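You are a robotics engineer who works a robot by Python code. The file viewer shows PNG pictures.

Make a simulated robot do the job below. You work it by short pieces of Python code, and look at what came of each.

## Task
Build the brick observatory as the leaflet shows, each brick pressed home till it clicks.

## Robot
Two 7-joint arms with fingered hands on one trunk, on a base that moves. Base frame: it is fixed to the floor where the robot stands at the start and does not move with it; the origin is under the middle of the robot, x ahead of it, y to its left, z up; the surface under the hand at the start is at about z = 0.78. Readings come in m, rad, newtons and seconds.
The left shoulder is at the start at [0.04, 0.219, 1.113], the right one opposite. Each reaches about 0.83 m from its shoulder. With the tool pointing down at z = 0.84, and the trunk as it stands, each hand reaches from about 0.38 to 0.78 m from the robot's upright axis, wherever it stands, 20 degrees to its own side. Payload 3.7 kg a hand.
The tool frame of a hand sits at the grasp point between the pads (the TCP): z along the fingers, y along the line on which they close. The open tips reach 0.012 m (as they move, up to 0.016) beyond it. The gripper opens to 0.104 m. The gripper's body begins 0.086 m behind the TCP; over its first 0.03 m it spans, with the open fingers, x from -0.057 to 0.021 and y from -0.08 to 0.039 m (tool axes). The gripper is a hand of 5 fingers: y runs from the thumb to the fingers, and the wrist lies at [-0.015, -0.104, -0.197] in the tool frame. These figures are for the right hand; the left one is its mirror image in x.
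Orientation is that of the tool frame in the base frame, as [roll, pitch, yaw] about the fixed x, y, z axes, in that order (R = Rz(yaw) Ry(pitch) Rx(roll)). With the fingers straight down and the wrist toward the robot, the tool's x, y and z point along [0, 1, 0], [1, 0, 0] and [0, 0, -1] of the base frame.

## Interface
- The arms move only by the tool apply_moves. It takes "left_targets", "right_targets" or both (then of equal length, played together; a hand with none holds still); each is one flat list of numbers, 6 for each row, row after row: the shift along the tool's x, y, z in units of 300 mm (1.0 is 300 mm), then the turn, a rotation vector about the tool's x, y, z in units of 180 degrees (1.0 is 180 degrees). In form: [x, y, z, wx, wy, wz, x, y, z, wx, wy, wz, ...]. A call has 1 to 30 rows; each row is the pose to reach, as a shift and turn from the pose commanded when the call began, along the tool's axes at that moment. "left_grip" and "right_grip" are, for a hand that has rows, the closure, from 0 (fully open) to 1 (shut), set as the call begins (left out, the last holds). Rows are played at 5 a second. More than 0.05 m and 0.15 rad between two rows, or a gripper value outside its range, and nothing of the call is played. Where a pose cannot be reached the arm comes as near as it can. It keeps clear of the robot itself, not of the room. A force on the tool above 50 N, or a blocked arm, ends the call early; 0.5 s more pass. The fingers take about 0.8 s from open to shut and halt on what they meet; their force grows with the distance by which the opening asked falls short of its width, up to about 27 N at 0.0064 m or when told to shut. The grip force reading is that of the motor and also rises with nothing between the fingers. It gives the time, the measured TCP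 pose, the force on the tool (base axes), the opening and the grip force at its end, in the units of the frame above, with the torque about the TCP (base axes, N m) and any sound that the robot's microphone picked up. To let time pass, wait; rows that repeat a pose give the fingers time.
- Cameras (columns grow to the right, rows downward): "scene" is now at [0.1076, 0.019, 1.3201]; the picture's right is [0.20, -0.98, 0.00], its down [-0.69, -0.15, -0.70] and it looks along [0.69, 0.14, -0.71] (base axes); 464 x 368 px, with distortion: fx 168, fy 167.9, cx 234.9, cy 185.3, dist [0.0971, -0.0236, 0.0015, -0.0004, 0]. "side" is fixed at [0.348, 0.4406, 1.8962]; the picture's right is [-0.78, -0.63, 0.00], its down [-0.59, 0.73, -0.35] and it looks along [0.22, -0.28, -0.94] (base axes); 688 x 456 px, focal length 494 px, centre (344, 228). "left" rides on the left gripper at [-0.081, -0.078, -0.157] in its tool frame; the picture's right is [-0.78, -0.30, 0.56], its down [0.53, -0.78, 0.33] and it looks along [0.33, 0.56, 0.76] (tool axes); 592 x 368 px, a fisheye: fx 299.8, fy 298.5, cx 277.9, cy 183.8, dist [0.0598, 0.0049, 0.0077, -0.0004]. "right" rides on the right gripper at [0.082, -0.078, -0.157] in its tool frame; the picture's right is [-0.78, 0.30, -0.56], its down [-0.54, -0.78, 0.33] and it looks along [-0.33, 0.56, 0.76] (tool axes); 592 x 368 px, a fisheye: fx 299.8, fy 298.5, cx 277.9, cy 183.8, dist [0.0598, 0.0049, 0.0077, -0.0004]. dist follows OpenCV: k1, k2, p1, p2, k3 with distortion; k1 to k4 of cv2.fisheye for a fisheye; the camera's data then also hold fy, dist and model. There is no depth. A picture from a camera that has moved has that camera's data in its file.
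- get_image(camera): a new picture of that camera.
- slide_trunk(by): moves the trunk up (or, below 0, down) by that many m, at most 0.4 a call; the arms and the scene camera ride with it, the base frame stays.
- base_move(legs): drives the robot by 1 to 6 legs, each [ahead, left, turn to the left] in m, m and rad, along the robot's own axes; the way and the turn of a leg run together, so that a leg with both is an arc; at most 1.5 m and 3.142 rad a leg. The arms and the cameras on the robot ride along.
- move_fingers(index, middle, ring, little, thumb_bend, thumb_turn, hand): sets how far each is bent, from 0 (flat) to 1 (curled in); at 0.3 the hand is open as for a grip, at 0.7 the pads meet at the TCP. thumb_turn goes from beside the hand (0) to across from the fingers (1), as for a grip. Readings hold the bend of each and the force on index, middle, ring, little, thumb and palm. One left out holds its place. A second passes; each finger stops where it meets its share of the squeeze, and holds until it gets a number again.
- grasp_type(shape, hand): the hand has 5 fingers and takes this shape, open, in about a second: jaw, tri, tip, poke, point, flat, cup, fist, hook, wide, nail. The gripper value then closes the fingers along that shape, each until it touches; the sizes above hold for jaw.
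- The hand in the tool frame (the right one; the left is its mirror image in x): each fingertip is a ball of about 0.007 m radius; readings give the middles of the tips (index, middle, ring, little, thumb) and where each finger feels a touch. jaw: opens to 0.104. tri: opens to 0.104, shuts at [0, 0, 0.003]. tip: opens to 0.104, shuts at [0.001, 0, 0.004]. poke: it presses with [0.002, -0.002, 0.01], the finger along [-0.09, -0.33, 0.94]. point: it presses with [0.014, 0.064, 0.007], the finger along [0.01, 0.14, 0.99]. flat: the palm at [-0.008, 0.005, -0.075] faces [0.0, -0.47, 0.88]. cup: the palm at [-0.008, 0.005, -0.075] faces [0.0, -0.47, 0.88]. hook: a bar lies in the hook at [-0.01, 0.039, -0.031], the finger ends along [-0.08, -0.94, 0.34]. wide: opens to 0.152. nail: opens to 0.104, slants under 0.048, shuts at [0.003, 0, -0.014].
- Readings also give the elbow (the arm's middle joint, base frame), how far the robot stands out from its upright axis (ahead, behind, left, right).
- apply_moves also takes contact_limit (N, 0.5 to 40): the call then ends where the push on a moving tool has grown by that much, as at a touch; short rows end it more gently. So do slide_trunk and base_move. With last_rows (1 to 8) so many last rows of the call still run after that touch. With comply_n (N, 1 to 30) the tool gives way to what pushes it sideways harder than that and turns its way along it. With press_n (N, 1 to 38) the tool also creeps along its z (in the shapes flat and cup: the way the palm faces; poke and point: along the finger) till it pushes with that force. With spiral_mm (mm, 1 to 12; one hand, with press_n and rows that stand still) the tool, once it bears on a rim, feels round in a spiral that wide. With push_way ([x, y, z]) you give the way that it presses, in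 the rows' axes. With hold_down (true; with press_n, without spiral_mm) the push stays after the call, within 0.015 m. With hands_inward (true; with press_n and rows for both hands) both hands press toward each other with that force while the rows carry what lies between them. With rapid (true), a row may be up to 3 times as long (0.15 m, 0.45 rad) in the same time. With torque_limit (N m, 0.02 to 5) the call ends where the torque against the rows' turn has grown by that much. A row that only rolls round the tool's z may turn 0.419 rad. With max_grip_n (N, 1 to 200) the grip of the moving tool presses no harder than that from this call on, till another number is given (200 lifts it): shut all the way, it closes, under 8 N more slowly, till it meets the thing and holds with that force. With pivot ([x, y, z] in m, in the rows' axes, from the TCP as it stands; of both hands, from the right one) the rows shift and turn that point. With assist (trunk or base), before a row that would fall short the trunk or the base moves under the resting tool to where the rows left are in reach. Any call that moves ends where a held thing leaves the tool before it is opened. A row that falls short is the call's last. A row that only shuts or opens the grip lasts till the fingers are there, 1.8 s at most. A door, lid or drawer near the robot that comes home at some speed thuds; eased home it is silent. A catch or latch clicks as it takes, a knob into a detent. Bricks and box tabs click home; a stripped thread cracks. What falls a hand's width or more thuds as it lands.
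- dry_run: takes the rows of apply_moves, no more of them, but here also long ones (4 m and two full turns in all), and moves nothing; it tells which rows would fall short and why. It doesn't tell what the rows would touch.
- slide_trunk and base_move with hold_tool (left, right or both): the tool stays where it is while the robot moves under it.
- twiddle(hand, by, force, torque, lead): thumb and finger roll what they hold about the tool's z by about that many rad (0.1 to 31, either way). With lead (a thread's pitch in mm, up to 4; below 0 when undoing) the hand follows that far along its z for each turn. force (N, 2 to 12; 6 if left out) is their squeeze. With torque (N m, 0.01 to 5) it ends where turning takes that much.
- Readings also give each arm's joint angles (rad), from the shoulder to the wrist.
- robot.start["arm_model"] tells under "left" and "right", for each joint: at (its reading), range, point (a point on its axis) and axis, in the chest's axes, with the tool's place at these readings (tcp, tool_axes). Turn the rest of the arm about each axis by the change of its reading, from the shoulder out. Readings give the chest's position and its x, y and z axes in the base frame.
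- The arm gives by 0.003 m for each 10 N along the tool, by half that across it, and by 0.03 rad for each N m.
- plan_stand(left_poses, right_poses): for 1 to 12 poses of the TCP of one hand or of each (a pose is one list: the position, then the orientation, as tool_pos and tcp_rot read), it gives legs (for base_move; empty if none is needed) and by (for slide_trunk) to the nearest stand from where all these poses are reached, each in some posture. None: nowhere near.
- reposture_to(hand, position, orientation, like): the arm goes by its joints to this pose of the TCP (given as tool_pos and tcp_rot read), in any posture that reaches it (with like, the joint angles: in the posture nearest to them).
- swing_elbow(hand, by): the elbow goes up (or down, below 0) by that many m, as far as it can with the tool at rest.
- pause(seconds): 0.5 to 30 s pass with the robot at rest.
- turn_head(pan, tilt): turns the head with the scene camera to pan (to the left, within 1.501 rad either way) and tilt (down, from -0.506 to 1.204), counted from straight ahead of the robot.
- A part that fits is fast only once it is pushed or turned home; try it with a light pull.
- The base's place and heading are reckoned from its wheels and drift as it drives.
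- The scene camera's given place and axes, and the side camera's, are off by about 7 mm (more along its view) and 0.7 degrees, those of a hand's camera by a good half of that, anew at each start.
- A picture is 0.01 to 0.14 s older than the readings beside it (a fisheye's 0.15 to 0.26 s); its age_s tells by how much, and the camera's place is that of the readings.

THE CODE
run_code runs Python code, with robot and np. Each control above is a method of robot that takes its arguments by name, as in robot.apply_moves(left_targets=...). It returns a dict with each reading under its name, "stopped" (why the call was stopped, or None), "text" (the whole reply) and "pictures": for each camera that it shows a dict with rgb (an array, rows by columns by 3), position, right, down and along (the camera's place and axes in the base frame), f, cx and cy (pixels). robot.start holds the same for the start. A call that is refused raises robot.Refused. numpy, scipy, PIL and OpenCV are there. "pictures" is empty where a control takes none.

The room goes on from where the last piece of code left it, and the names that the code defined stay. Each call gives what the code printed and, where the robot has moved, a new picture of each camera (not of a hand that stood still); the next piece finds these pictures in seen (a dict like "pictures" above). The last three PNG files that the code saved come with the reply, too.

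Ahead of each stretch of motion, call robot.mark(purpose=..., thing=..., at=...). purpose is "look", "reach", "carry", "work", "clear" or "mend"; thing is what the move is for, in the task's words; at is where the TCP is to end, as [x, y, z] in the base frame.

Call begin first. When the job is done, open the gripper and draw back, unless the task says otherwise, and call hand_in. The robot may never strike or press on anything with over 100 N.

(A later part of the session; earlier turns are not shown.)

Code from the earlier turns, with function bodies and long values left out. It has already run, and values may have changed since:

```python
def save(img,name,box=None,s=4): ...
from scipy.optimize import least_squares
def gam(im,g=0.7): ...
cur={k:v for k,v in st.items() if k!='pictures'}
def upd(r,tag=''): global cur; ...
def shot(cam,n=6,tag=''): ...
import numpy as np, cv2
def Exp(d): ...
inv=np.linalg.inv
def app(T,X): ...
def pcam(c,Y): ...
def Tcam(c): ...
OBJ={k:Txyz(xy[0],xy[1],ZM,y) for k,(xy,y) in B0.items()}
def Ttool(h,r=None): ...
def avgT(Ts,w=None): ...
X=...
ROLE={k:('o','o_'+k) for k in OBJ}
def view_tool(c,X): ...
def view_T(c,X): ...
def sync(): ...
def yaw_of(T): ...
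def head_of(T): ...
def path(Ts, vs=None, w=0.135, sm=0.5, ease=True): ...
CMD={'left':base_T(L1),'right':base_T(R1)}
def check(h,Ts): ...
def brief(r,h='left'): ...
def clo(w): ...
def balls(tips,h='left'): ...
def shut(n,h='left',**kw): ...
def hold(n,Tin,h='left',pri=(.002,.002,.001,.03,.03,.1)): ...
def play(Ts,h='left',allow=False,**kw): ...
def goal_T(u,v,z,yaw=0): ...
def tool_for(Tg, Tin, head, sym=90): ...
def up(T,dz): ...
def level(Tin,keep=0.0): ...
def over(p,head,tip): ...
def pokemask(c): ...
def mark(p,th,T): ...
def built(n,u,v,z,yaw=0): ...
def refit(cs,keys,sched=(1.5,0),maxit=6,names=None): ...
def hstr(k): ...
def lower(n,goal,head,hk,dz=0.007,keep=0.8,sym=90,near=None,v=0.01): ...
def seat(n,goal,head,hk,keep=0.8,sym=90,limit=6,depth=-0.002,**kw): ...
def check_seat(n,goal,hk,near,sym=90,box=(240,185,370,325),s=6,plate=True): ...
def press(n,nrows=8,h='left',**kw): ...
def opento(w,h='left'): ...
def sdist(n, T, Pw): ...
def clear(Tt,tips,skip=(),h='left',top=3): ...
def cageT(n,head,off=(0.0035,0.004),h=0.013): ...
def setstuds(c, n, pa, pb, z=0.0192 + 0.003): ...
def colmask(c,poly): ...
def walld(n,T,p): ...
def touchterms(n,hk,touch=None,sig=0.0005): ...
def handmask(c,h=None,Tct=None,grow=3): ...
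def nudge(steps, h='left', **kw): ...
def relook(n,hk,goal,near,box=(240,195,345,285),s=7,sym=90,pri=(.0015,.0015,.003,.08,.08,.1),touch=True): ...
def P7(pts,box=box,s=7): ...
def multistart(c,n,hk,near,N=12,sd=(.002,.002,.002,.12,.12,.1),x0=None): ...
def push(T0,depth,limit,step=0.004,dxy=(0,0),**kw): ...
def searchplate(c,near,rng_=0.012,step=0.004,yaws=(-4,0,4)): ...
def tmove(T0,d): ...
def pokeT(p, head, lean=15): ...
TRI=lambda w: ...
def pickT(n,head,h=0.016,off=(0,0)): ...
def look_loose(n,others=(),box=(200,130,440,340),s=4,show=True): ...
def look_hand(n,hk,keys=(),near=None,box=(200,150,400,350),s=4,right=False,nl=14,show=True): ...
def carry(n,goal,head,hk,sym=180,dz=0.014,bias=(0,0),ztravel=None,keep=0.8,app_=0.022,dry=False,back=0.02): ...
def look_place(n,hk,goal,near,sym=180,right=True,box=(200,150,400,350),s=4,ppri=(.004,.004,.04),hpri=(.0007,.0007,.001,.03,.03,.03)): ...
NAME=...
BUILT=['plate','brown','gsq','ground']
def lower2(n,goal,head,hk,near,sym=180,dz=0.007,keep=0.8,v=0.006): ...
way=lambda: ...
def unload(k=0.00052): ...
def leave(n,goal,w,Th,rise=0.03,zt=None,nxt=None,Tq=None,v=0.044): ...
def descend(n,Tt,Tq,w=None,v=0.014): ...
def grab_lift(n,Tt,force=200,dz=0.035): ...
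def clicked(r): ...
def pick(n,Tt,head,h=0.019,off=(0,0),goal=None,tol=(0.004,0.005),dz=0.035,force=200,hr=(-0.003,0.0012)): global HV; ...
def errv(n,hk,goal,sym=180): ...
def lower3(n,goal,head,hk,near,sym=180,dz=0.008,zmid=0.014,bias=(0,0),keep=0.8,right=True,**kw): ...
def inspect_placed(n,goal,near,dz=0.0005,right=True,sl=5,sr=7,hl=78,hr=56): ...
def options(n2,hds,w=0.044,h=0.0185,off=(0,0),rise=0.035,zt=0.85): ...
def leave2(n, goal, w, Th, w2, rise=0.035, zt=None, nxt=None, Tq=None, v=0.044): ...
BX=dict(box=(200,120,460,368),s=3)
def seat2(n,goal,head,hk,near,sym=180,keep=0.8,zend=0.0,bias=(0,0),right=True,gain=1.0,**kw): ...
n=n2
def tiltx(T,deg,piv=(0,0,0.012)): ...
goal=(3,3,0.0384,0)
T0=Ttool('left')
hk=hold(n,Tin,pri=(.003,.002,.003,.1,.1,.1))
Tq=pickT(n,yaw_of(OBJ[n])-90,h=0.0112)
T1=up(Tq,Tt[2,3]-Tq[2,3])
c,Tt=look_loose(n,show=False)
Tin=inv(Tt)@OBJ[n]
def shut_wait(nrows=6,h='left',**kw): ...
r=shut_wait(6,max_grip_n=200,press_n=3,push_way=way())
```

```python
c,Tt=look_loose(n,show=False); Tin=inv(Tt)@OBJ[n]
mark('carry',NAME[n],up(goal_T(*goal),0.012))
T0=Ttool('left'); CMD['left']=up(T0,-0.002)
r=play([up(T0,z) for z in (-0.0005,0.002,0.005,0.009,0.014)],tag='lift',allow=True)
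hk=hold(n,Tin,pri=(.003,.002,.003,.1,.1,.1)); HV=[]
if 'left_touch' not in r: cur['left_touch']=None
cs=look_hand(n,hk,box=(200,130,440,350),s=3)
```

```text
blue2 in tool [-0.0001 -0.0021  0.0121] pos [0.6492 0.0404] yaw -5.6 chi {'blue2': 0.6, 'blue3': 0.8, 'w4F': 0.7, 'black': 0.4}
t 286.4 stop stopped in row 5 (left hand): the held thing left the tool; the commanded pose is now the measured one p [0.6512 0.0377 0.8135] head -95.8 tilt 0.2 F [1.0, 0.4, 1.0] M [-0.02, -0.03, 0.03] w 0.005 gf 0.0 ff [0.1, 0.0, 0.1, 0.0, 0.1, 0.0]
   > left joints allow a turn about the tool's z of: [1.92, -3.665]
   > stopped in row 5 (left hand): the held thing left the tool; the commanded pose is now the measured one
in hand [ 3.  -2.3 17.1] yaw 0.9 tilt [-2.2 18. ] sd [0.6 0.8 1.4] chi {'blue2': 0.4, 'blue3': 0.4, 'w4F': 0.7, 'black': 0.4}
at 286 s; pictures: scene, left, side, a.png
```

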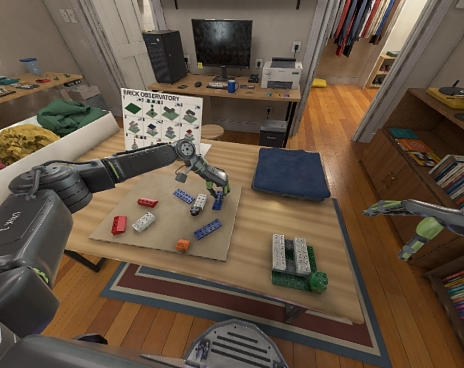

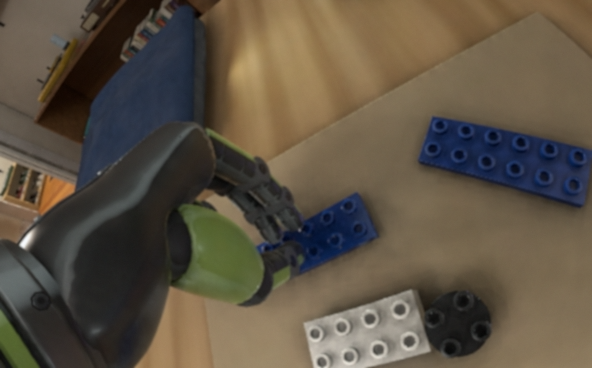

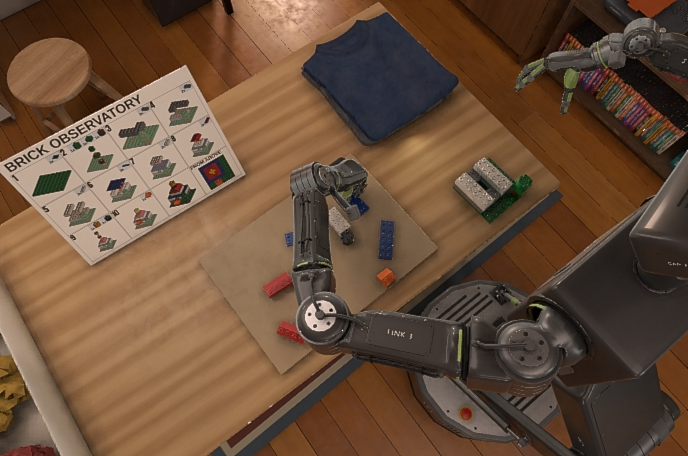

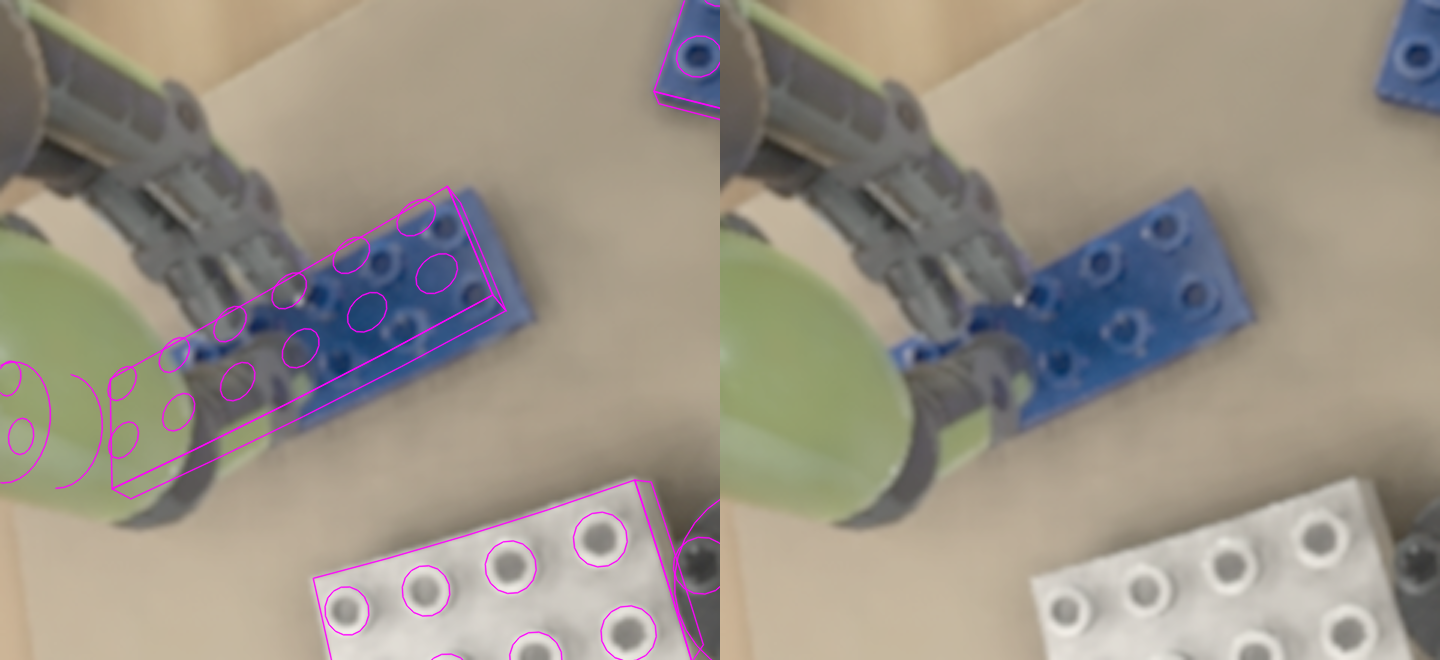

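```python
ROLE[n]=('o',[k for k in X if k.startswith('o_blue2')][-1]); sync(); cur['left_touch']=None
T0=Ttool('left'); CMD['left']=T0
mark('mend',NAME[n],pickT(n,-95.6,h=0.004))
r=play([up(T0,z) for z in (0.008,0.017,0.022)],tag='rise',allow=True)
r=upd(robot.grasp_type(shape='nail',hand='left'),'nail'); brief(r); print((np.array(r['left_fingertips'])*1e3).round(1).tolist(),r['left_bend'])
c,Tt=look_loose(n,show=False)
Tq=pickT(n,yaw_of(OBJ[n])-90,h=0.034); CMD['left']=Tt
r=play([avgT([Tt,Tq],[1-a,a]) for a in (0.1,0.25,0.45,0.7,0.9,1)],grip=clo(0.042),tag='narrow',allow=True); print((np.array(r['left_fingertips'])*1e3).round(1).tolist(),r['left_bend'])
c,Tt=look_loose(n,box=(200,130,440,350),s=4)
```

```text
t 287.5 stop None p [0.6511 0.0372 0.8357] head -95.8 tilt 0.2 F [0.0, -0.1, 0.5] M [0.01, 0.0, 0.01] w 0.0001 gf 27.3 ff [0.0, 0.1, 0.1, 0.0, 0.1, 0.0]
   > left joints allow a turn about the tool's z of: [1.92, -3.665]
t 288.4 stop None p [0.651  0.0371 0.8355] head -95.8 tilt 0.2 F [-0.3, -1.2, -0.2] M [0.0, 0.0, -0.04] w 0.0933 gf 0.0 ff [0.0, 0.0, 0.0, 0.1, 0.1, 0.1]
[[-0.5, 54.7, 4.0], [9.1, -5.4, -45.5], [23.5, -8.8, -58.3], [36.1, -9.2, -62.9], [-0.4, -53.0, 3.9]] [0.33, 0.92, 0.97, 0.97, 0.33, 0.98]
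blue2 in tool [-0.0014 -0.0026  0.0456] pos [0.65   0.0394] yaw -8.8 chi {'blue2': 0.6, 'blue3': 0.4, 'w4F': 0.7, 'black': 0.6}
t 290.6 stop None p [0.6497 0.0413 0.8248] head -98.8 tilt 0.1 F [-0.2, -0.5, 0.2] M [0.0, 0.01, 0.03] w 0.0423 gf 0.1 ff [0.0, 0.0, 0.0, 0.0, 0.0, 0.0]
   > left joints allow a turn about the tool's z of: [1.92, -3.665]
[[-1.2, 27.6, -14.8], [9.0, -3.3, -47.0], [23.9, -6.6, -55.1], [36.1, -8.1, -62.1], [-1.9, -27.9, -15.2]] [0.64, 0.93, 0.95, 0.96, 0.42, 1.0]
blue2 in tool [0.0007 0.0017 0.0356] pos [0.65   0.0395] yaw -8.8 chi {'blue2': 0.4, 'blue3': 0.7, 'w4F': 0.8, 'black': 0.6}
at 291 s; pictures: scene, left, side, a.png
```

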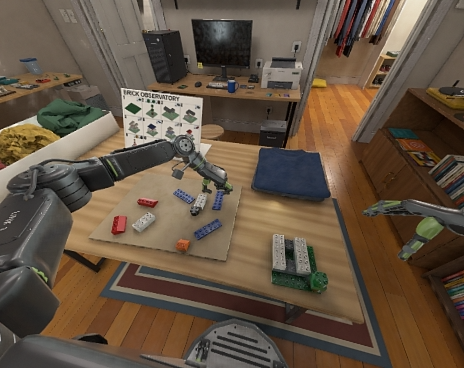

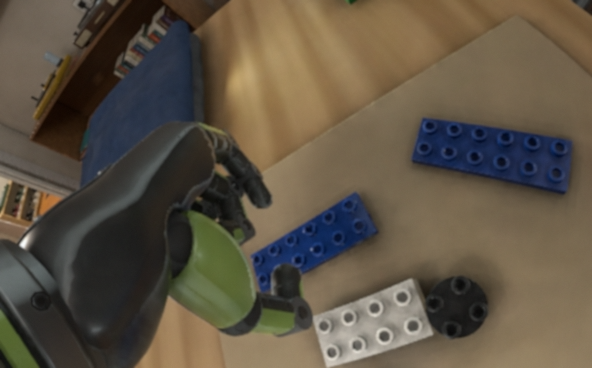

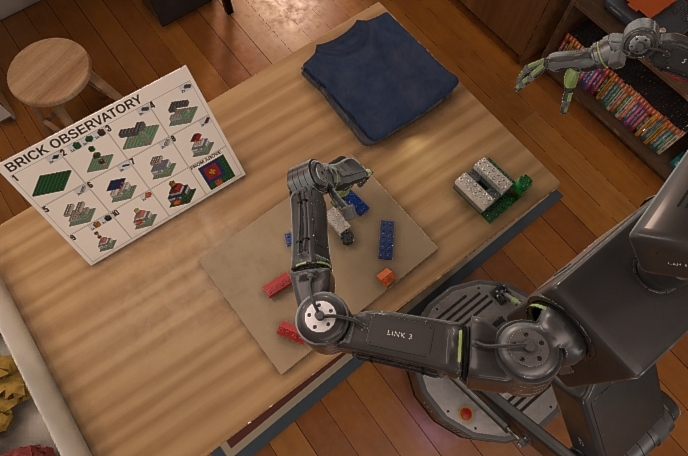

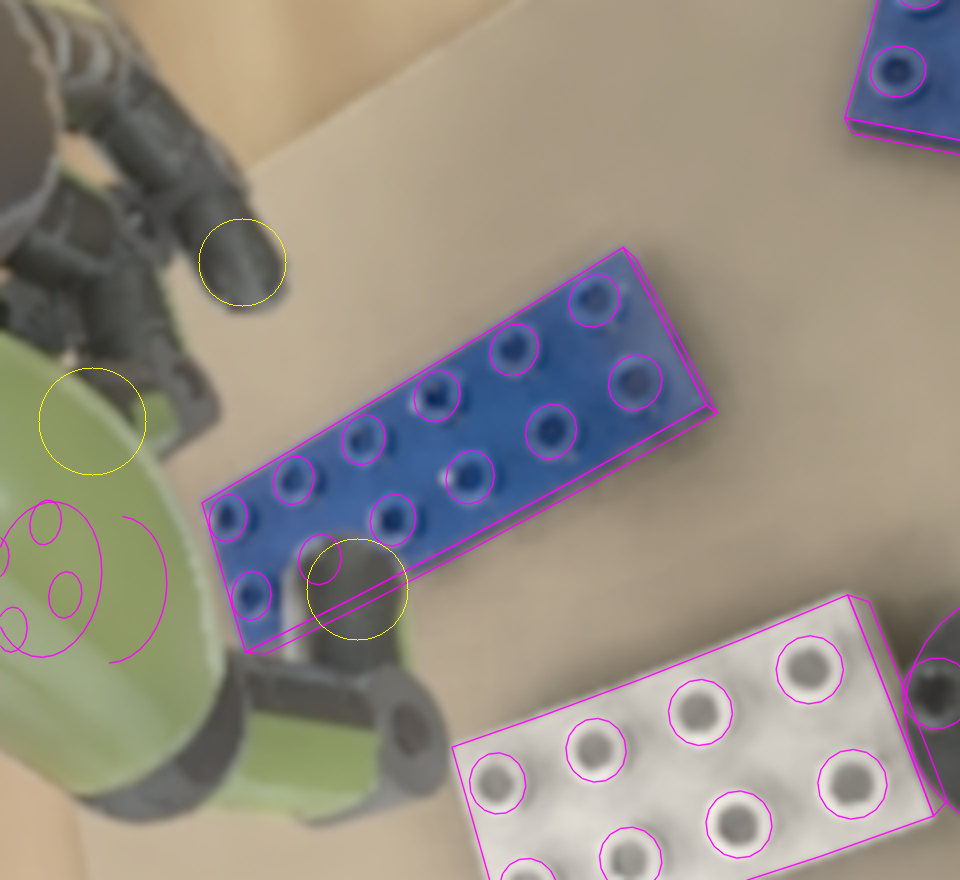

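```python
def pxplane(c,px,x):
    Tct=inv(view_tool(c,X))@view_T(c,X)
    f=lambda p: pcam(c,app(inv(Tct),np.array([x,p[0],p[1]])))-np.array(px)
    return least_squares(f,[0,0.0],x_scale=0.01).x*1e3
for nm,p,x in [('thumb tip end',(345,545),-0.002),('IP cap',(405,728),-0.009),('IP outer',(430,790),-0.004),('IP outer2',(448,740),-0.006),('distal back',(410,640),-0.004),('prox back',(300,825),-0.003),('index end',(248,310),-0.001),('index DIP',(225,190),-0.006)]:
    print(nm,pxplane(c,(200+p[0]/4-.5,130+p[1]/4-.5),x).round(1))
Tq=pickT(n,yaw_of(OBJ[n])-90,h=-0.008)
for m in ('w4F','black','yellow'): print(m,(inv(Tq)@OBJ[m])[:3,3]*1e3,yaw_of(inv(Tq)@OBJ[m]))
sc=shot('side',16); u=pcam(sc,app(inv(Tcam(sc)),Tt[:3,3])).round().astype(int); print(u); save(gam(sc['rgb'],0.6),'b.png',(u[0]-45,u[1]-45,u[0]+45,u[1]+45),9)
```

```text
thumb tip end [-21.2 -14.6]
IP cap [-50.1 -28.7]
IP outer [-56.5 -18.6]
IP outer2 [-50.9 -13.4]
distal back [-35.9  -9.9]
prox back [-58.4 -46. ]
index end [ 17.7 -17.7]
index DIP [ 35.8 -21.9]
w4F [-22.4982 -67.1023  -8.    ] 4.504635285287004
black [-69.5356 -78.1889  -8.    ] -6.962401388158446
yellow [80.9052 12.1051 -8.    ] -3.4911495450992347
[350 191]
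at 291 s; pictures: b.png
```

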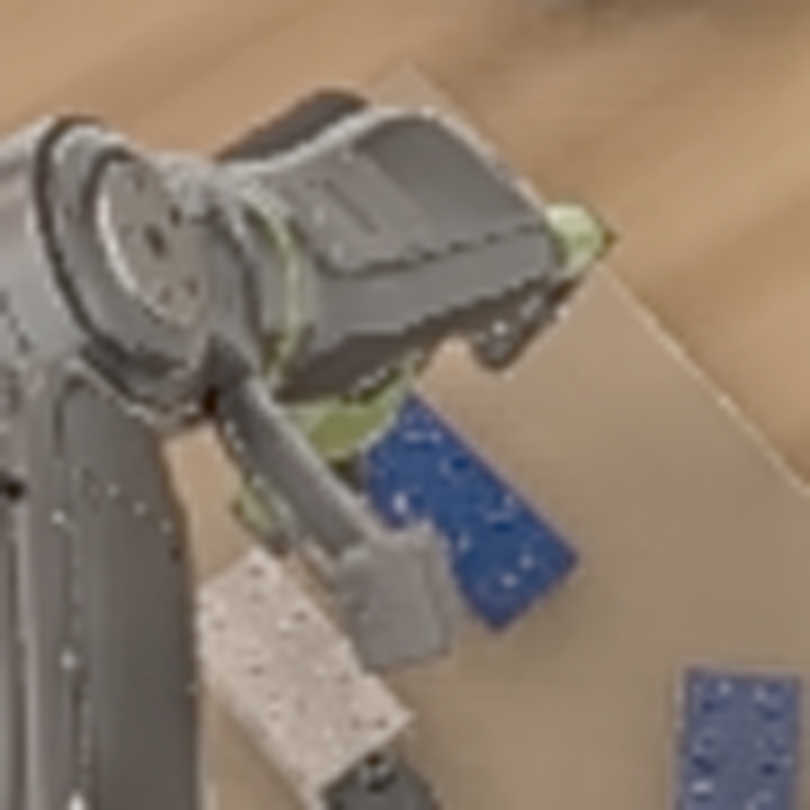

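```python
_balls2=balls
def balls(tips,h='left'):
    tips=np.array(tips,float)
    if tips[0,2]<-0.006 and tips[1,2]<-0.03 and tips[4,2]>-0.03:
        out=[]
        def chain(pts,rs):
            for a,b,ra,rb in zip(pts,pts[1:],rs,rs[1:]):
                for t in np.linspace(0,1,7): out.append(np.r_[np.array(a)*(1-t)+np.array(b)*t,ra*(1-t)+rb*t])
        x,y,z=tips[0]; chain([(-0.004,0.03,-0.075),(x-0.002,y+0.024,-0.052),(x,y+0.013,z-0.011),(x,y-0.003,z-0.001)],[0.011,0.0105,0.0085,0.0075])
        x,y,z=tips[4]; chain([(0,-0.028,-0.10),(0,-0.040,-0.070),(x,y-0.021,-0.045),(x,y-0.022,z-0.011),(x,y,z)],[0.016,0.018,0.011,0.0105,0.0078])
        for i in (1,2,3):
            x,y,z=tips[i]; chain([(x,0.03,-0.075),(x,0.024,-0.036-0.006*(i-1)),(x,0.008,-0.034-0.008*(i-1)),(x,y,z)],[0.01,0.0095,0.009,0.007])
        return np.array(out)
    return _balls2(tips,h)
NAIL=np.array(cur['left_fingertips'])
m=handmask(c); im=gam(c['rgb'],0.7).copy(); cnt,_=cv2.findContours(m.astype(np.uint8),cv2.RETR_LIST,cv2.CHAIN_APPROX_NONE); cv2.drawContours(im,cnt,-1,(255,0,255),1); save(im,'b.png',(150,100,400,368),3)
n='blue1'; hd=yaw_of(OBJ[n])-90; Tq=pickT(n,hd,h=-0.008); print(hd,clear(Tq,NAIL))
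Th=up(Tq,0.032); CMD['left']=Tt; mid=avgT([Tt,Th]); mid[2,3]=0.834
P=path([Tt,up(avgT([Tt,Th],[0.92,0.08]),0.008),mid,Th],[0.03,0.04,0.04]); print(len(P),check('left',P)); print(min(clear(T,NAIL)[0][0] for T in P))
mark('reach',NAME[n],Tq)
r=play(P,tag='hover')
c,Tt=look_loose(n,box=(200,130,440,350),s=4)
```

```text
-37.185537166970754 [(1.2, 'blue1', [-1, 25, -16]), (43.5, 'w4F', [-2, 44, -35]), (59.6, 'red1', [-2, -50, -26])]
10 every row is in reach
23.8
t 293.0 stop None p [0.6748 0.1828 0.8117] head -37.6 tilt 0.4 F [0.3, 0.9, -0.8] M [0.04, 0.0, 0.0] w 0.0419 gf 0.1 ff [0.0, 0.0, 0.0, 0.0, 0.0, 0.1]
   > left joints allow a turn about the tool's z of: [2.793, -2.967]
blue1 in tool [ 0.0012 -0.0005  0.0224] pos [0.6759 0.1832] yaw 53.4 chi {'blue1': 0.8, 'blue2': 0.4, 'blue3': 0.6, 'w4F': 0.8, 'black': 0.7, 'yellow': 0.5}
at 293 s; pictures: scene, left, side, b.png, a.png
```

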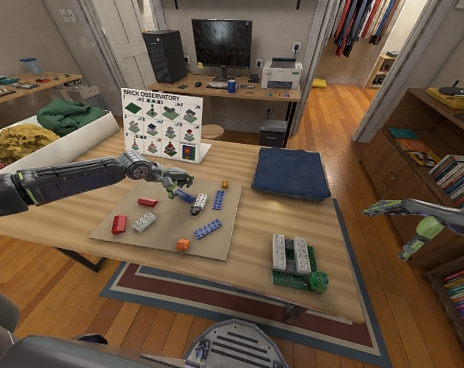

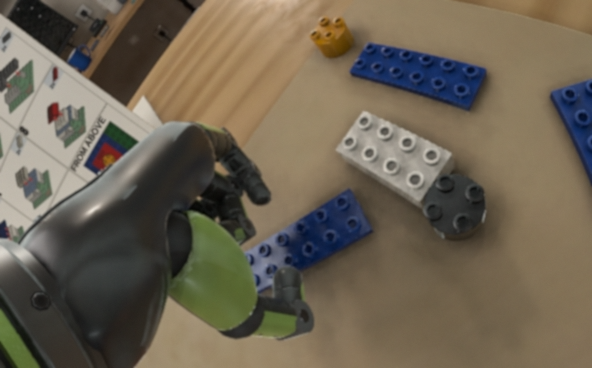

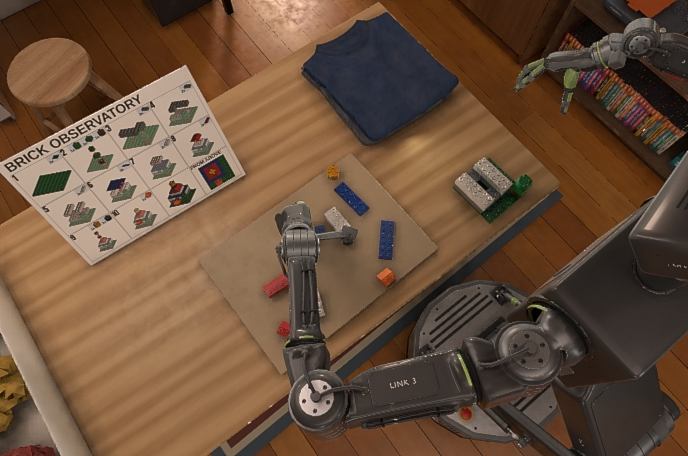

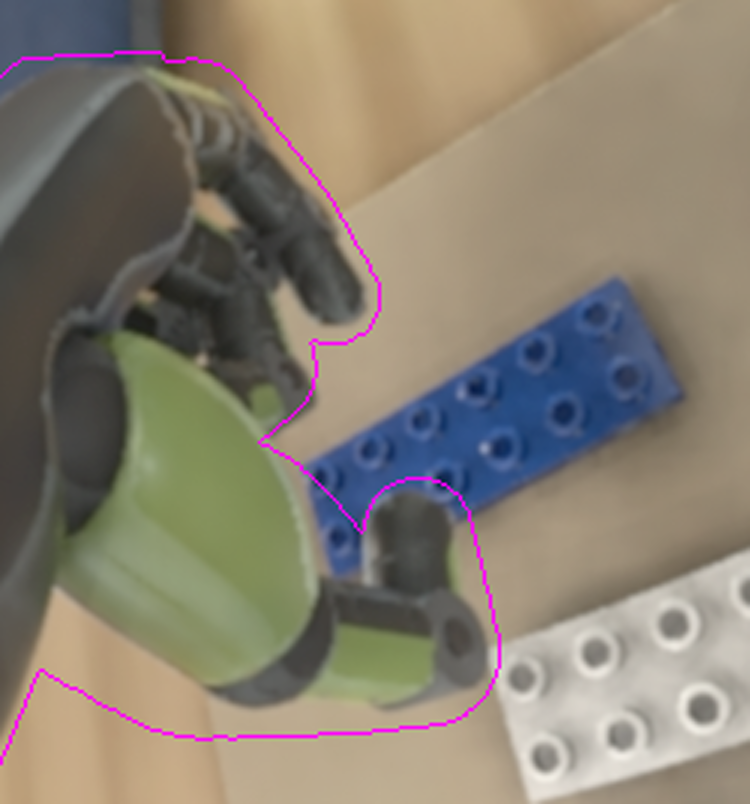

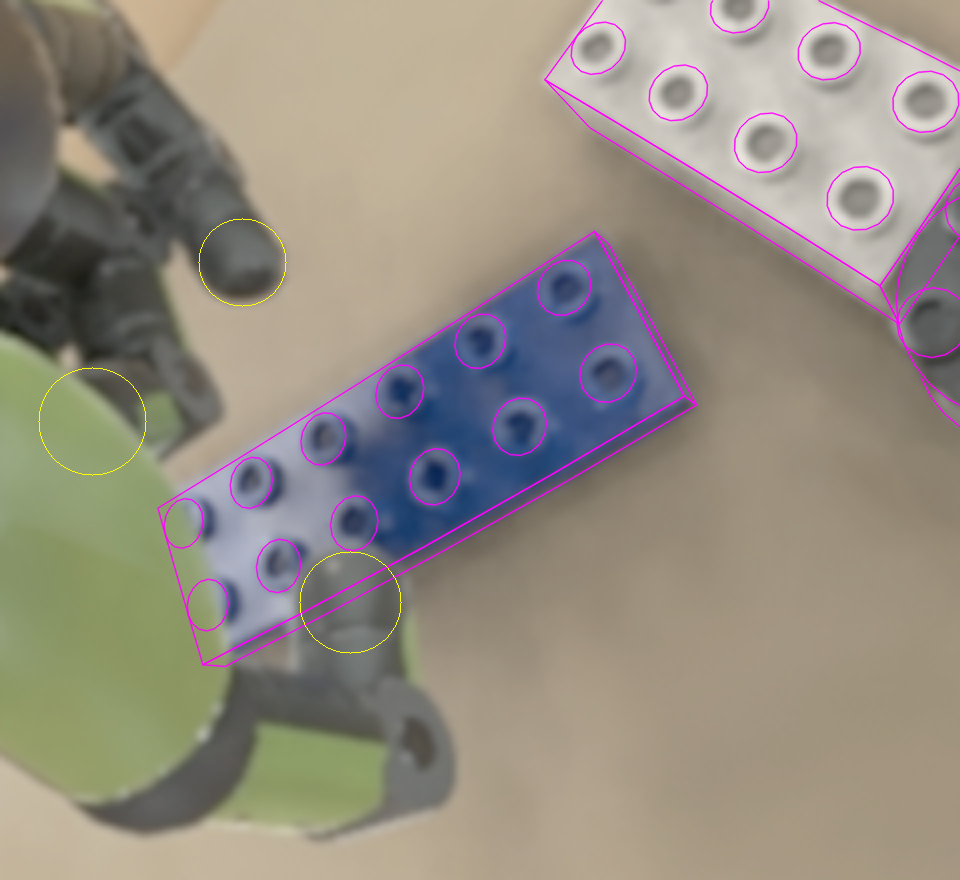

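```python
import inspect
goal=(3,7,0.0384,0)
print(n, cur['left_grip_width'], np.array(cur['left_fingertips'])*1e3)
c,Tt=look_loose('blue1')
hd=yaw_of(OBJ['blue1'])-90
Tq=pickT('blue1',hd,h=-0.006)
print(hd,Tq[:3,3],clear(Tq,NAIL,skip=('blue1',)))
```

```text
blue1 0.0419 [[ -1.2  27.6 -14.8]
 [  9.   -3.3 -47. ]
 [ 23.9  -6.6 -55.1]
 [ 35.9  -8.4 -61.3]
 [  0.2 -28.8 -14.2]]
blue1 in tool [ 0.0013 -0.0005  0.0224] pos [0.676  0.1832] yaw 53.4 chi {'blue1': 0.8, 'blue2': 0.5, 'blue3': 0.5, 'w4F': 0.7, 'black': 0.8, 'yellow': 0.5}
-36.599250835267384 [0.676  0.1832 0.7828] [(44.8, 'w4F', [-2, 42, -30]), (59.4, 'red1', [-2, -50, -26]), (67.1, 'black', [-2, -46, -24])]
at 293 s; pictures: a.png
```

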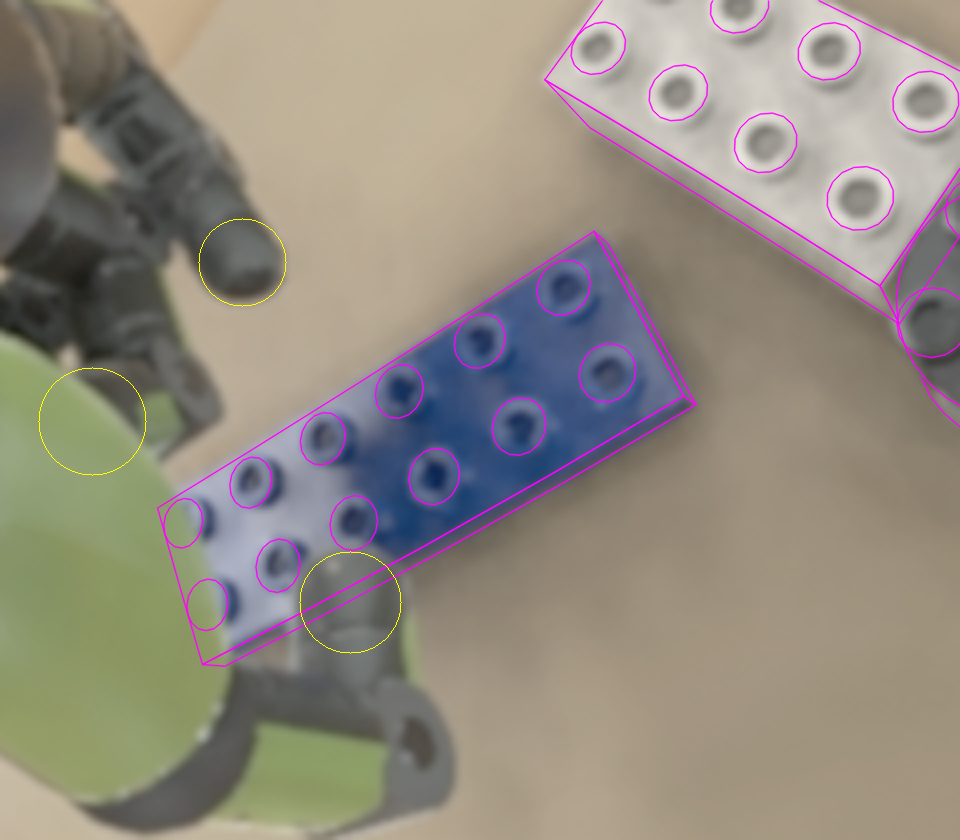

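```python
n='blue1'
Tq=pickT(n,hd,h=-0.005,off=(0,0.0000)); mark('reach',NAME[n],Tq)
CMD['left']=Tt
r=play(path([Tt,avgT([Tt,Tq],[0.4,0.6]),Tq],[0.014,0.010]),tag='down',allow=True)
r=press(3,5)
print(r.get('left_touch'),(np.array(r['left_fingertips'])*1e3).round(1).tolist())
c,Tt=look_loose(n)
```

```text
t 294.3 stop None p [0.676  0.1835 0.7846] head -36.5 tilt 0.3 F [-0.8, -1.5, -0.2] M [-0.01, 0.0, -0.01] w 0.0419 gf 0.1 ff [0.0, 0.0, 0.0, 0.0, 0.1, 0.0]
   > left joints allow a turn about the tool's z of: [2.618, -2.967]
t 295.7 stop None p [0.677 0.183 0.781] head -36.5 tilt 0.5 F [0.4, 0.8, 3.2] M [-0.02, 0.03, -0.02] w 0.0421 gf 0.0 ff [2.2, 0.0, 0.1, 0.1, 1.4, 0.0]
   > left_mean force: [0.0, 0.56, 1.42]
   > left_touch: [[-0.0048, 0.0235, -0.0067], -, -, -, [0.002, -0.024, -0.0067]]
   > right_mean force: [0.02, -0.03, -0.09]
   > left joints allow a turn about the tool's z of: [2.618, -2.967]
[[-0.0048, 0.0235, -0.0067], None, None, None, [0.002, -0.024, -0.0067]] [[-1.2, 27.6, -14.8], [9.0, -3.3, -47.0], [23.9, -6.6, -55.1], [35.9, -8.4, -61.3], [0.2, -28.8, -14.2]]
blue1 in tool [-0.0007 -0.0008 -0.0083] pos [0.6759 0.1828] yaw 52.7 chi {'blue1': 0.2, 'blue2': 0.8, 'blue3': 0.9, 'w4F': 0.9, 'black': 0.7, 'yellow': 0.5}
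at 296 s; pictures: scene, left, side, a.png
```

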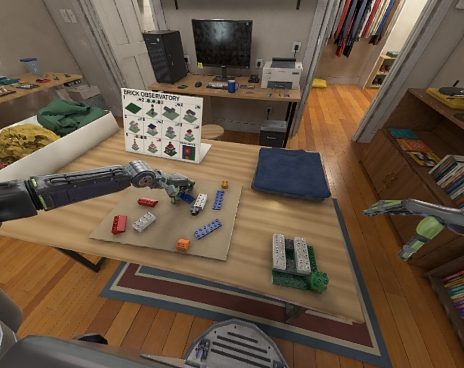

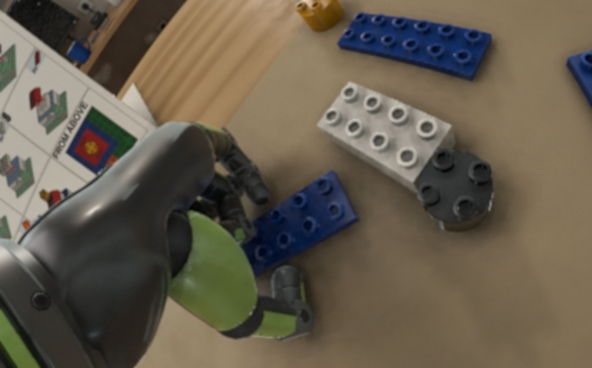

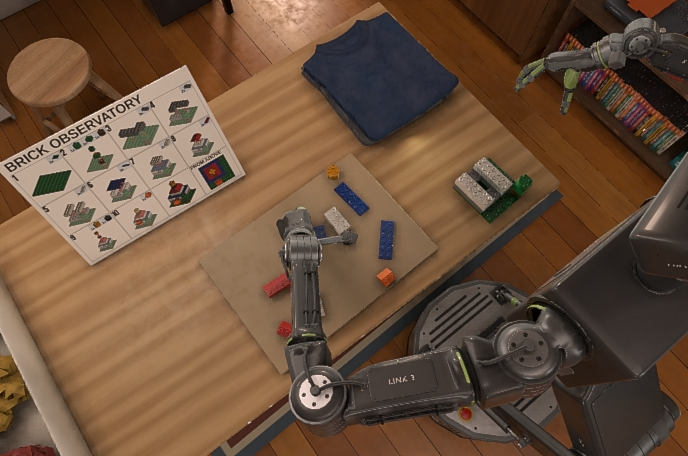

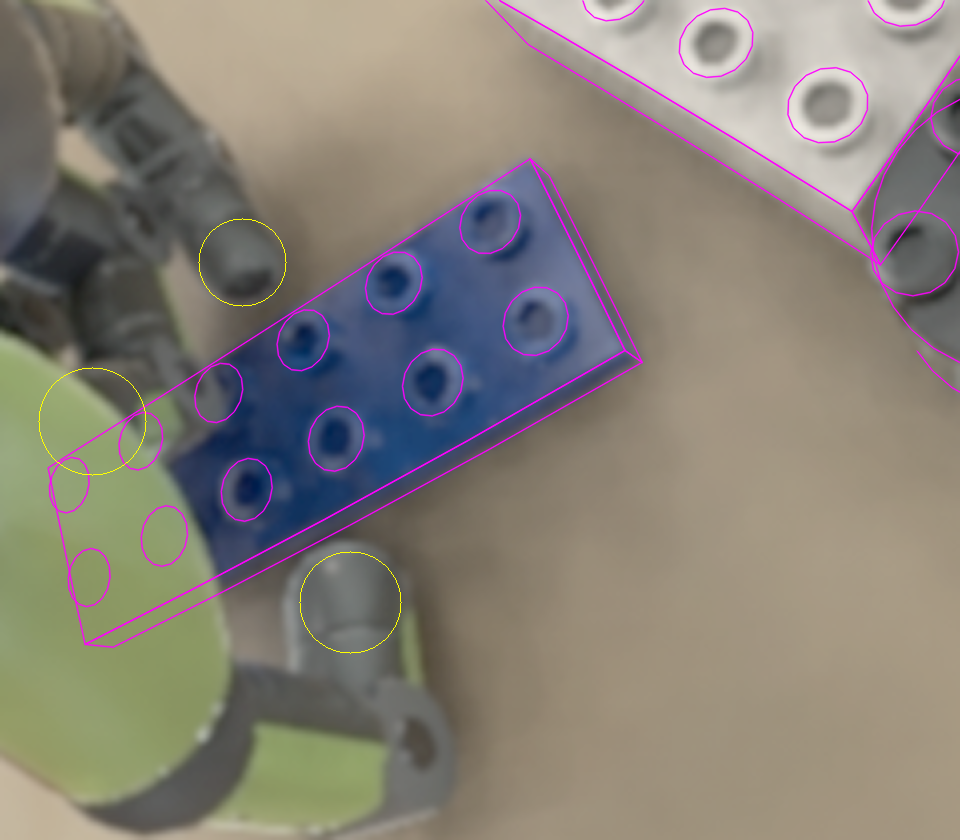

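```python
mark('carry',NAME[n],up(goal_T(*goal),-0.007))
r=shut_wait(6,max_grip_n=5,press_n=3,push_way=way()); CMD['left']=Ttool('left')
print(r.get('left_touch'))
shot('left',2)
```

```text
t 297.4 stop None p [0.6769 0.1827 0.7811] head -36.5 tilt 0.5 F [0.8, 0.5, 2.8] M [0.0, 0.02, 0.03] w 0.0268 gf 5.0 ff [6.7, 0.0, 0.0, 0.0, 5.7, 0.1]
   > left_mean force: [0.52, -0.06, 2.85]
   > left_touch: [[-0.0024, 0.0155, -0.0099], -, -, -, [-0.0012, -0.0162, -0.0115]]
   > right_mean force: [-0.11, -0.04, 0.07]
   > left joints allow a turn about the tool's z of: [2.618, -2.967]
[[-2.7, 20.2, -13.5], [9.3, -3.8, -54.3], [-2.0, -22.8, -14.9]]
[[-0.0024, 0.0155, -0.0099], None, None, None, [-0.0012, -0.0162, -0.0115]]
at 297 s; pictures: scene, left, side
```

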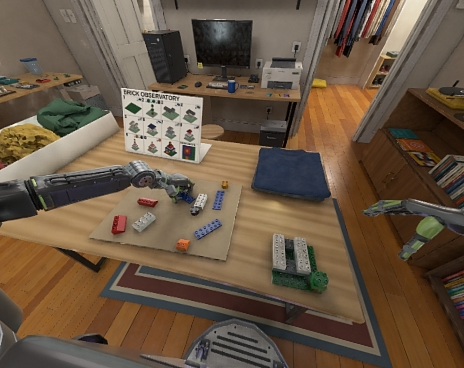

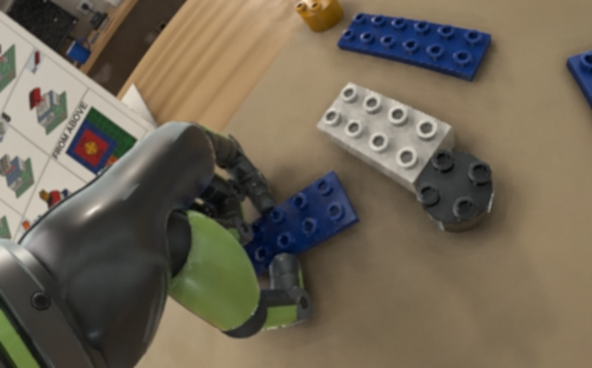

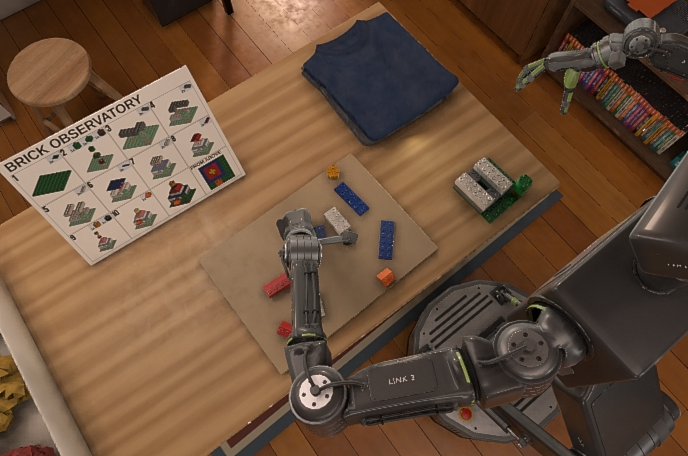

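```python
T0=Ttool('left'); CMD['left']=T0
Tin=inv(Tt)@OBJ[n]
r=play([up(T0,z) for z in (0.004,0.012,0.020,0.028,0.036,0.042)],tag='lift',allow=True)
print(r.get('left_touch'),(np.array(r['left_fingertips'])[[0,4]]*1e3).round(1).tolist())
hk=hold(n,Tin,pri=(.003,.002,.003,.1,.15,.1)); HV=[]
cs=look_hand(n,hk,box=(200,130,400,330))
```

```text
t 299.1 stop None p [0.6756 0.1843 0.8197] head -36.5 tilt 0.3 F [0.5, 1.1, 0.9] M [0.01, 0.0, 0.02] w 0.0259 gf 4.7 ff [4.7, 0.0, 0.0, 0.0, 4.7, 0.0]
   > left_touch: [[-0.0012, 0.0144, -0.0096], -, -, -, [-0.0001, -0.0162, -0.0084]]
   > left joints allow a turn about the tool's z of: [2.793, -2.967]
[[-0.0012, 0.0144, -0.0096], None, None, None, [-0.0001, -0.0162, -0.0084]] [[-2.7, 20.2, -13.5], [-2.0, -22.8, -14.9]]
in hand [-0.4 -1.1 -6.7] yaw 0.4 tilt [-3.7  0.1] sd [0.2 0.3 0.5] chi {'blue1': 0.1, 'blue2': 0.5, 'blue3': 0.4, 'w4F': 0.9, 'black': 0.7, 'yellow': 0.8}
at 299 s; pictures: scene, left, side, a.png
```

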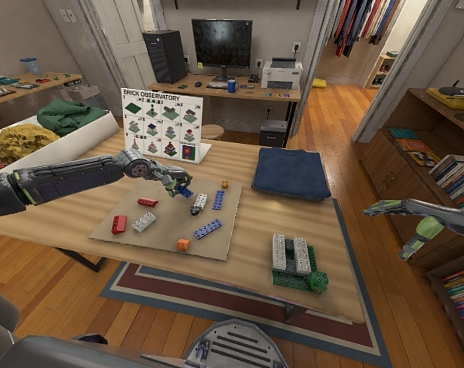

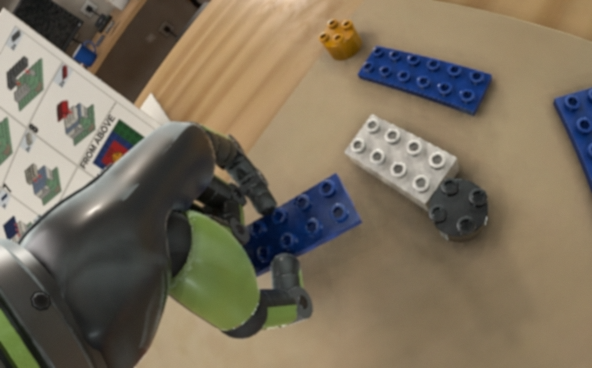

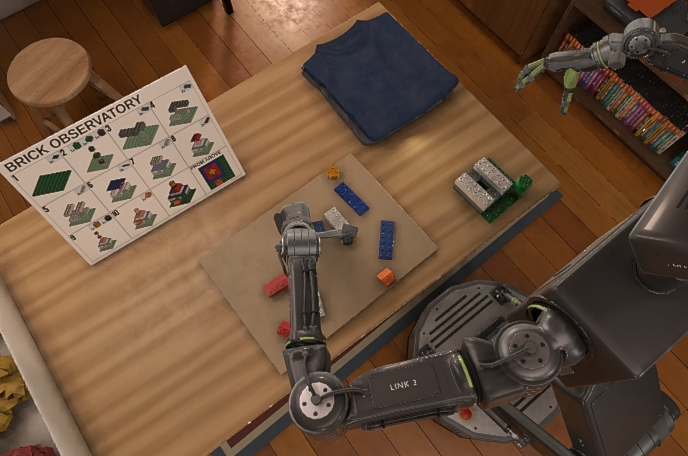

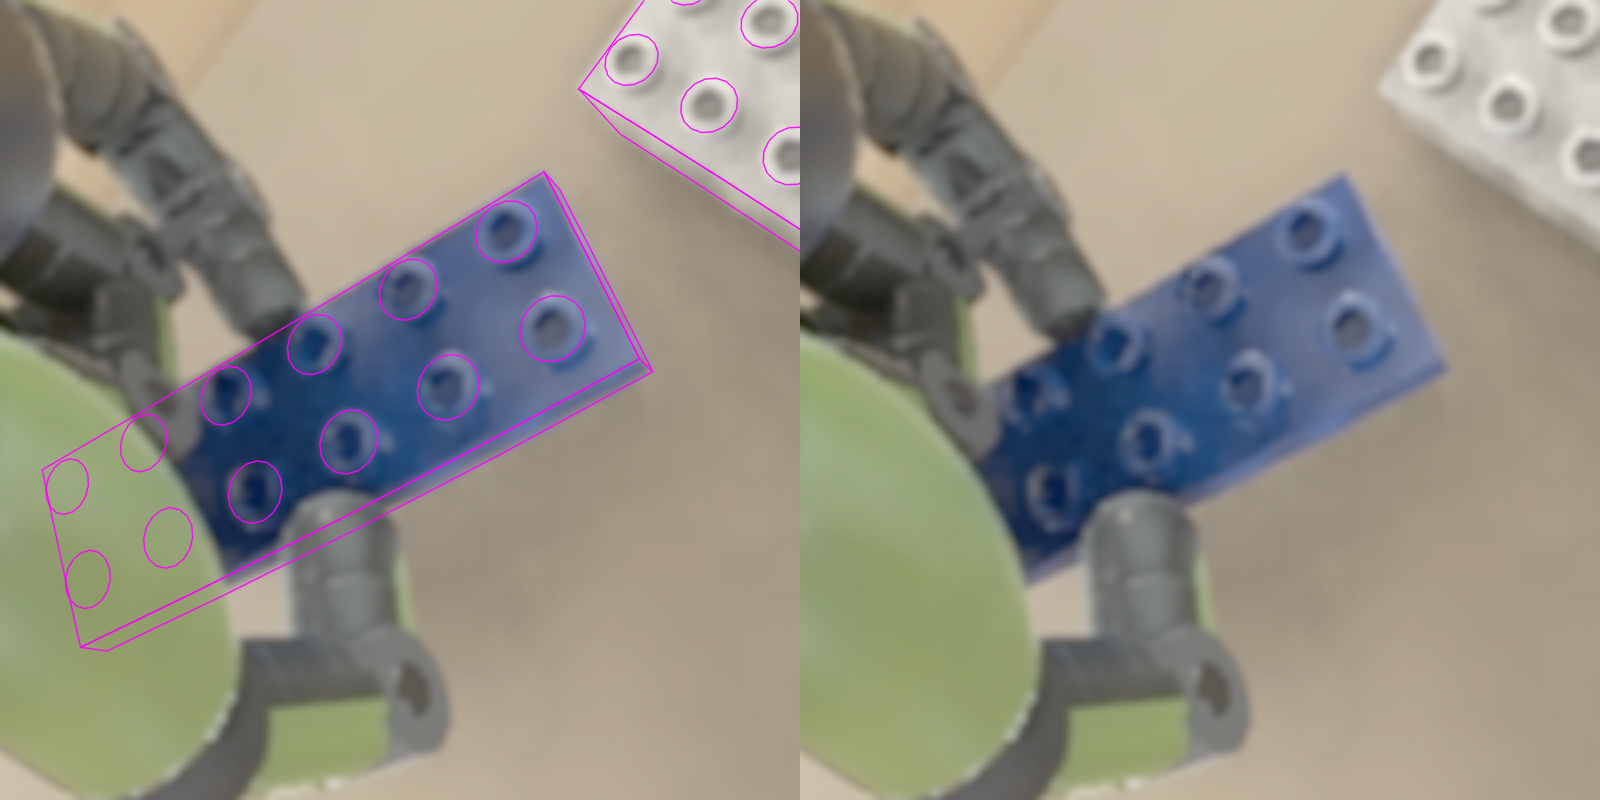

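```python
Tg=goal_T(*goal); Tin=Exp(X[hk]); home=tool_for(Tg,level(Tin,0.5),-10,180)
print(home[:3,3],head_of(home),clear(home,cur['left_fingertips'],skip=(n,),top=4))
P=carry(n,goal,-10,hk,sym=180,dz=0.014,keep=0.8,dry=True)
for T in P: print(T[:3,3].round(4),clear(T,cur['left_fingertips'],skip=(n,),top=1))
print(BX)
```

```text
[ 0.4489 -0.1914  0.8186] -10.721919046971816 [(8.8, 'w6N', [-3, 17, -14]), (11.5, 'w6F', [-2, -23, -15]), (15.8, 'greyFL', [-3, 17, -14]), (21.2, 'greyR', [-2, -23, -15])]
14 every row is in reach
[0.6681 0.1714 0.8277] [(47.0, 'w4F', [-3, 17, -14])]
[0.654  0.1482 0.842 ] [(40.9, 'w4F', [-3, 17, -14])]
[0.635  0.1167 0.8536] [(48.1, 'w4F', [-2, -23, -15])]
[0.6135 0.081  0.8546] [(52.4, 'w4F', [-2, -23, -15])]
[0.5917 0.0449 0.8546] [(62.0, 'blue2', [-3, 17, -14])]
[0.5699 0.0088 0.8546] [(63.9, 'blue3', [-2, -23, -15])]
[ 0.5481 -0.0273  0.8546] [(76.6, 'blue3', [-2, -23, -15])]
[ 0.5263 -0.0634  0.8546] [(97.2, 'w6F', [-2, -23, -15])]
[ 0.5045 -0.0995  0.8546] [(61.7, 'w6F', [-2, -23, -15])]
[ 0.4827 -0.1356  0.8546] [(35.2, 'w6F', [-2, -23, -15])]
[ 0.463  -0.1682  0.8529] [(30.2, 'w6F', [-2, -23, -15])]
[ 0.4543 -0.1825  0.8441] [(23.3, 'w6F', [-2, -23, -15])]
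[ 0.4507 -0.1886  0.8365] [(19.9, 'w6F', [-2, -23, -15])]
[ 0.4489 -0.1916  0.8326] [(17.4, 'w6N', [-2, -23, -15])]
{'box': (200, 120, 460, 368), 's': 3}
at 299 s; pictures: scene, side
```

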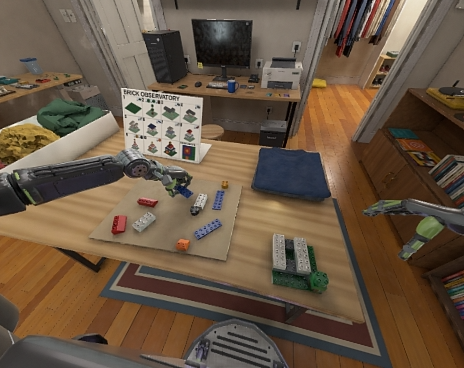

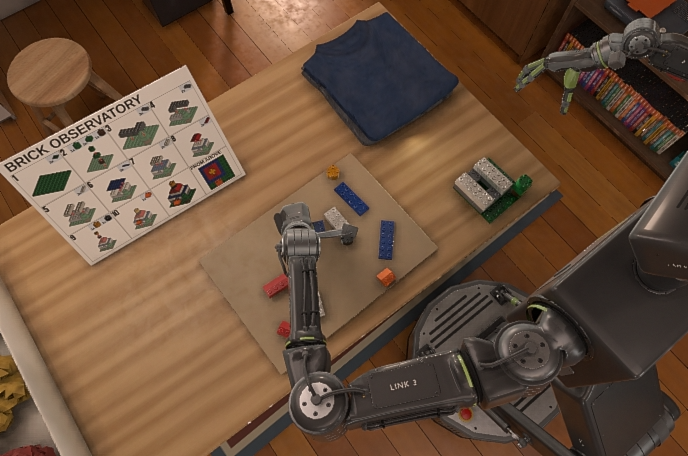

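```python
near=BUILT+[n]
carry(n,goal,-10,hk,sym=180,dz=0.016,keep=0.5,bias=(0,0.6))
print(cur.get('left_touch'))
hk,cs=look_place(n,hk,goal,near,hpri=(.001,.001,.002,.05,.12,.03),**BX)
```

```text
14 every row is in reach
t 302.5 stop None p [ 0.4505 -0.1947  0.835 ] head -10.7 tilt 1.8 F [0.1, -0.5, -1.0] M [0.0, -0.04, 0.0] w 0.0259 gf 4.9 ff [4.4, 0.1, 0.0, 0.0, 4.5, 0.0]
   > left_touch: [[0.0004, 0.0157, -0.008], -, -, -, [0.0012, -0.0156, -0.0078]]
   > left joints allow a turn about the tool's z of: [4.363, -1.396]
[[0.0004, 0.0157, -0.008], None, None, None, [0.0012, -0.0156, -0.0078]]
in hand [-0.1 -0.9 -3.3] yaw 3.5 tilt [-6.5  2.7] sd [0.3 0.3 0.5] [ 0.3999 -0.1957 -1.7662] | du 5.5 dv 0.8 dz 11.8 mm, yaw -3.0, tilt (4.8 2.8) chi {'greyFL': 0.4, 'w6F': 0.3, 'greyM': 0.6, 'gsq': 0.7, 'w6N': 1.1, 'blue1': 1.0, 'ground': 0.8, 'greyR': 0.6, 'plate': 1.1}
at 302 s; pictures: scene, left, side, a.png
```

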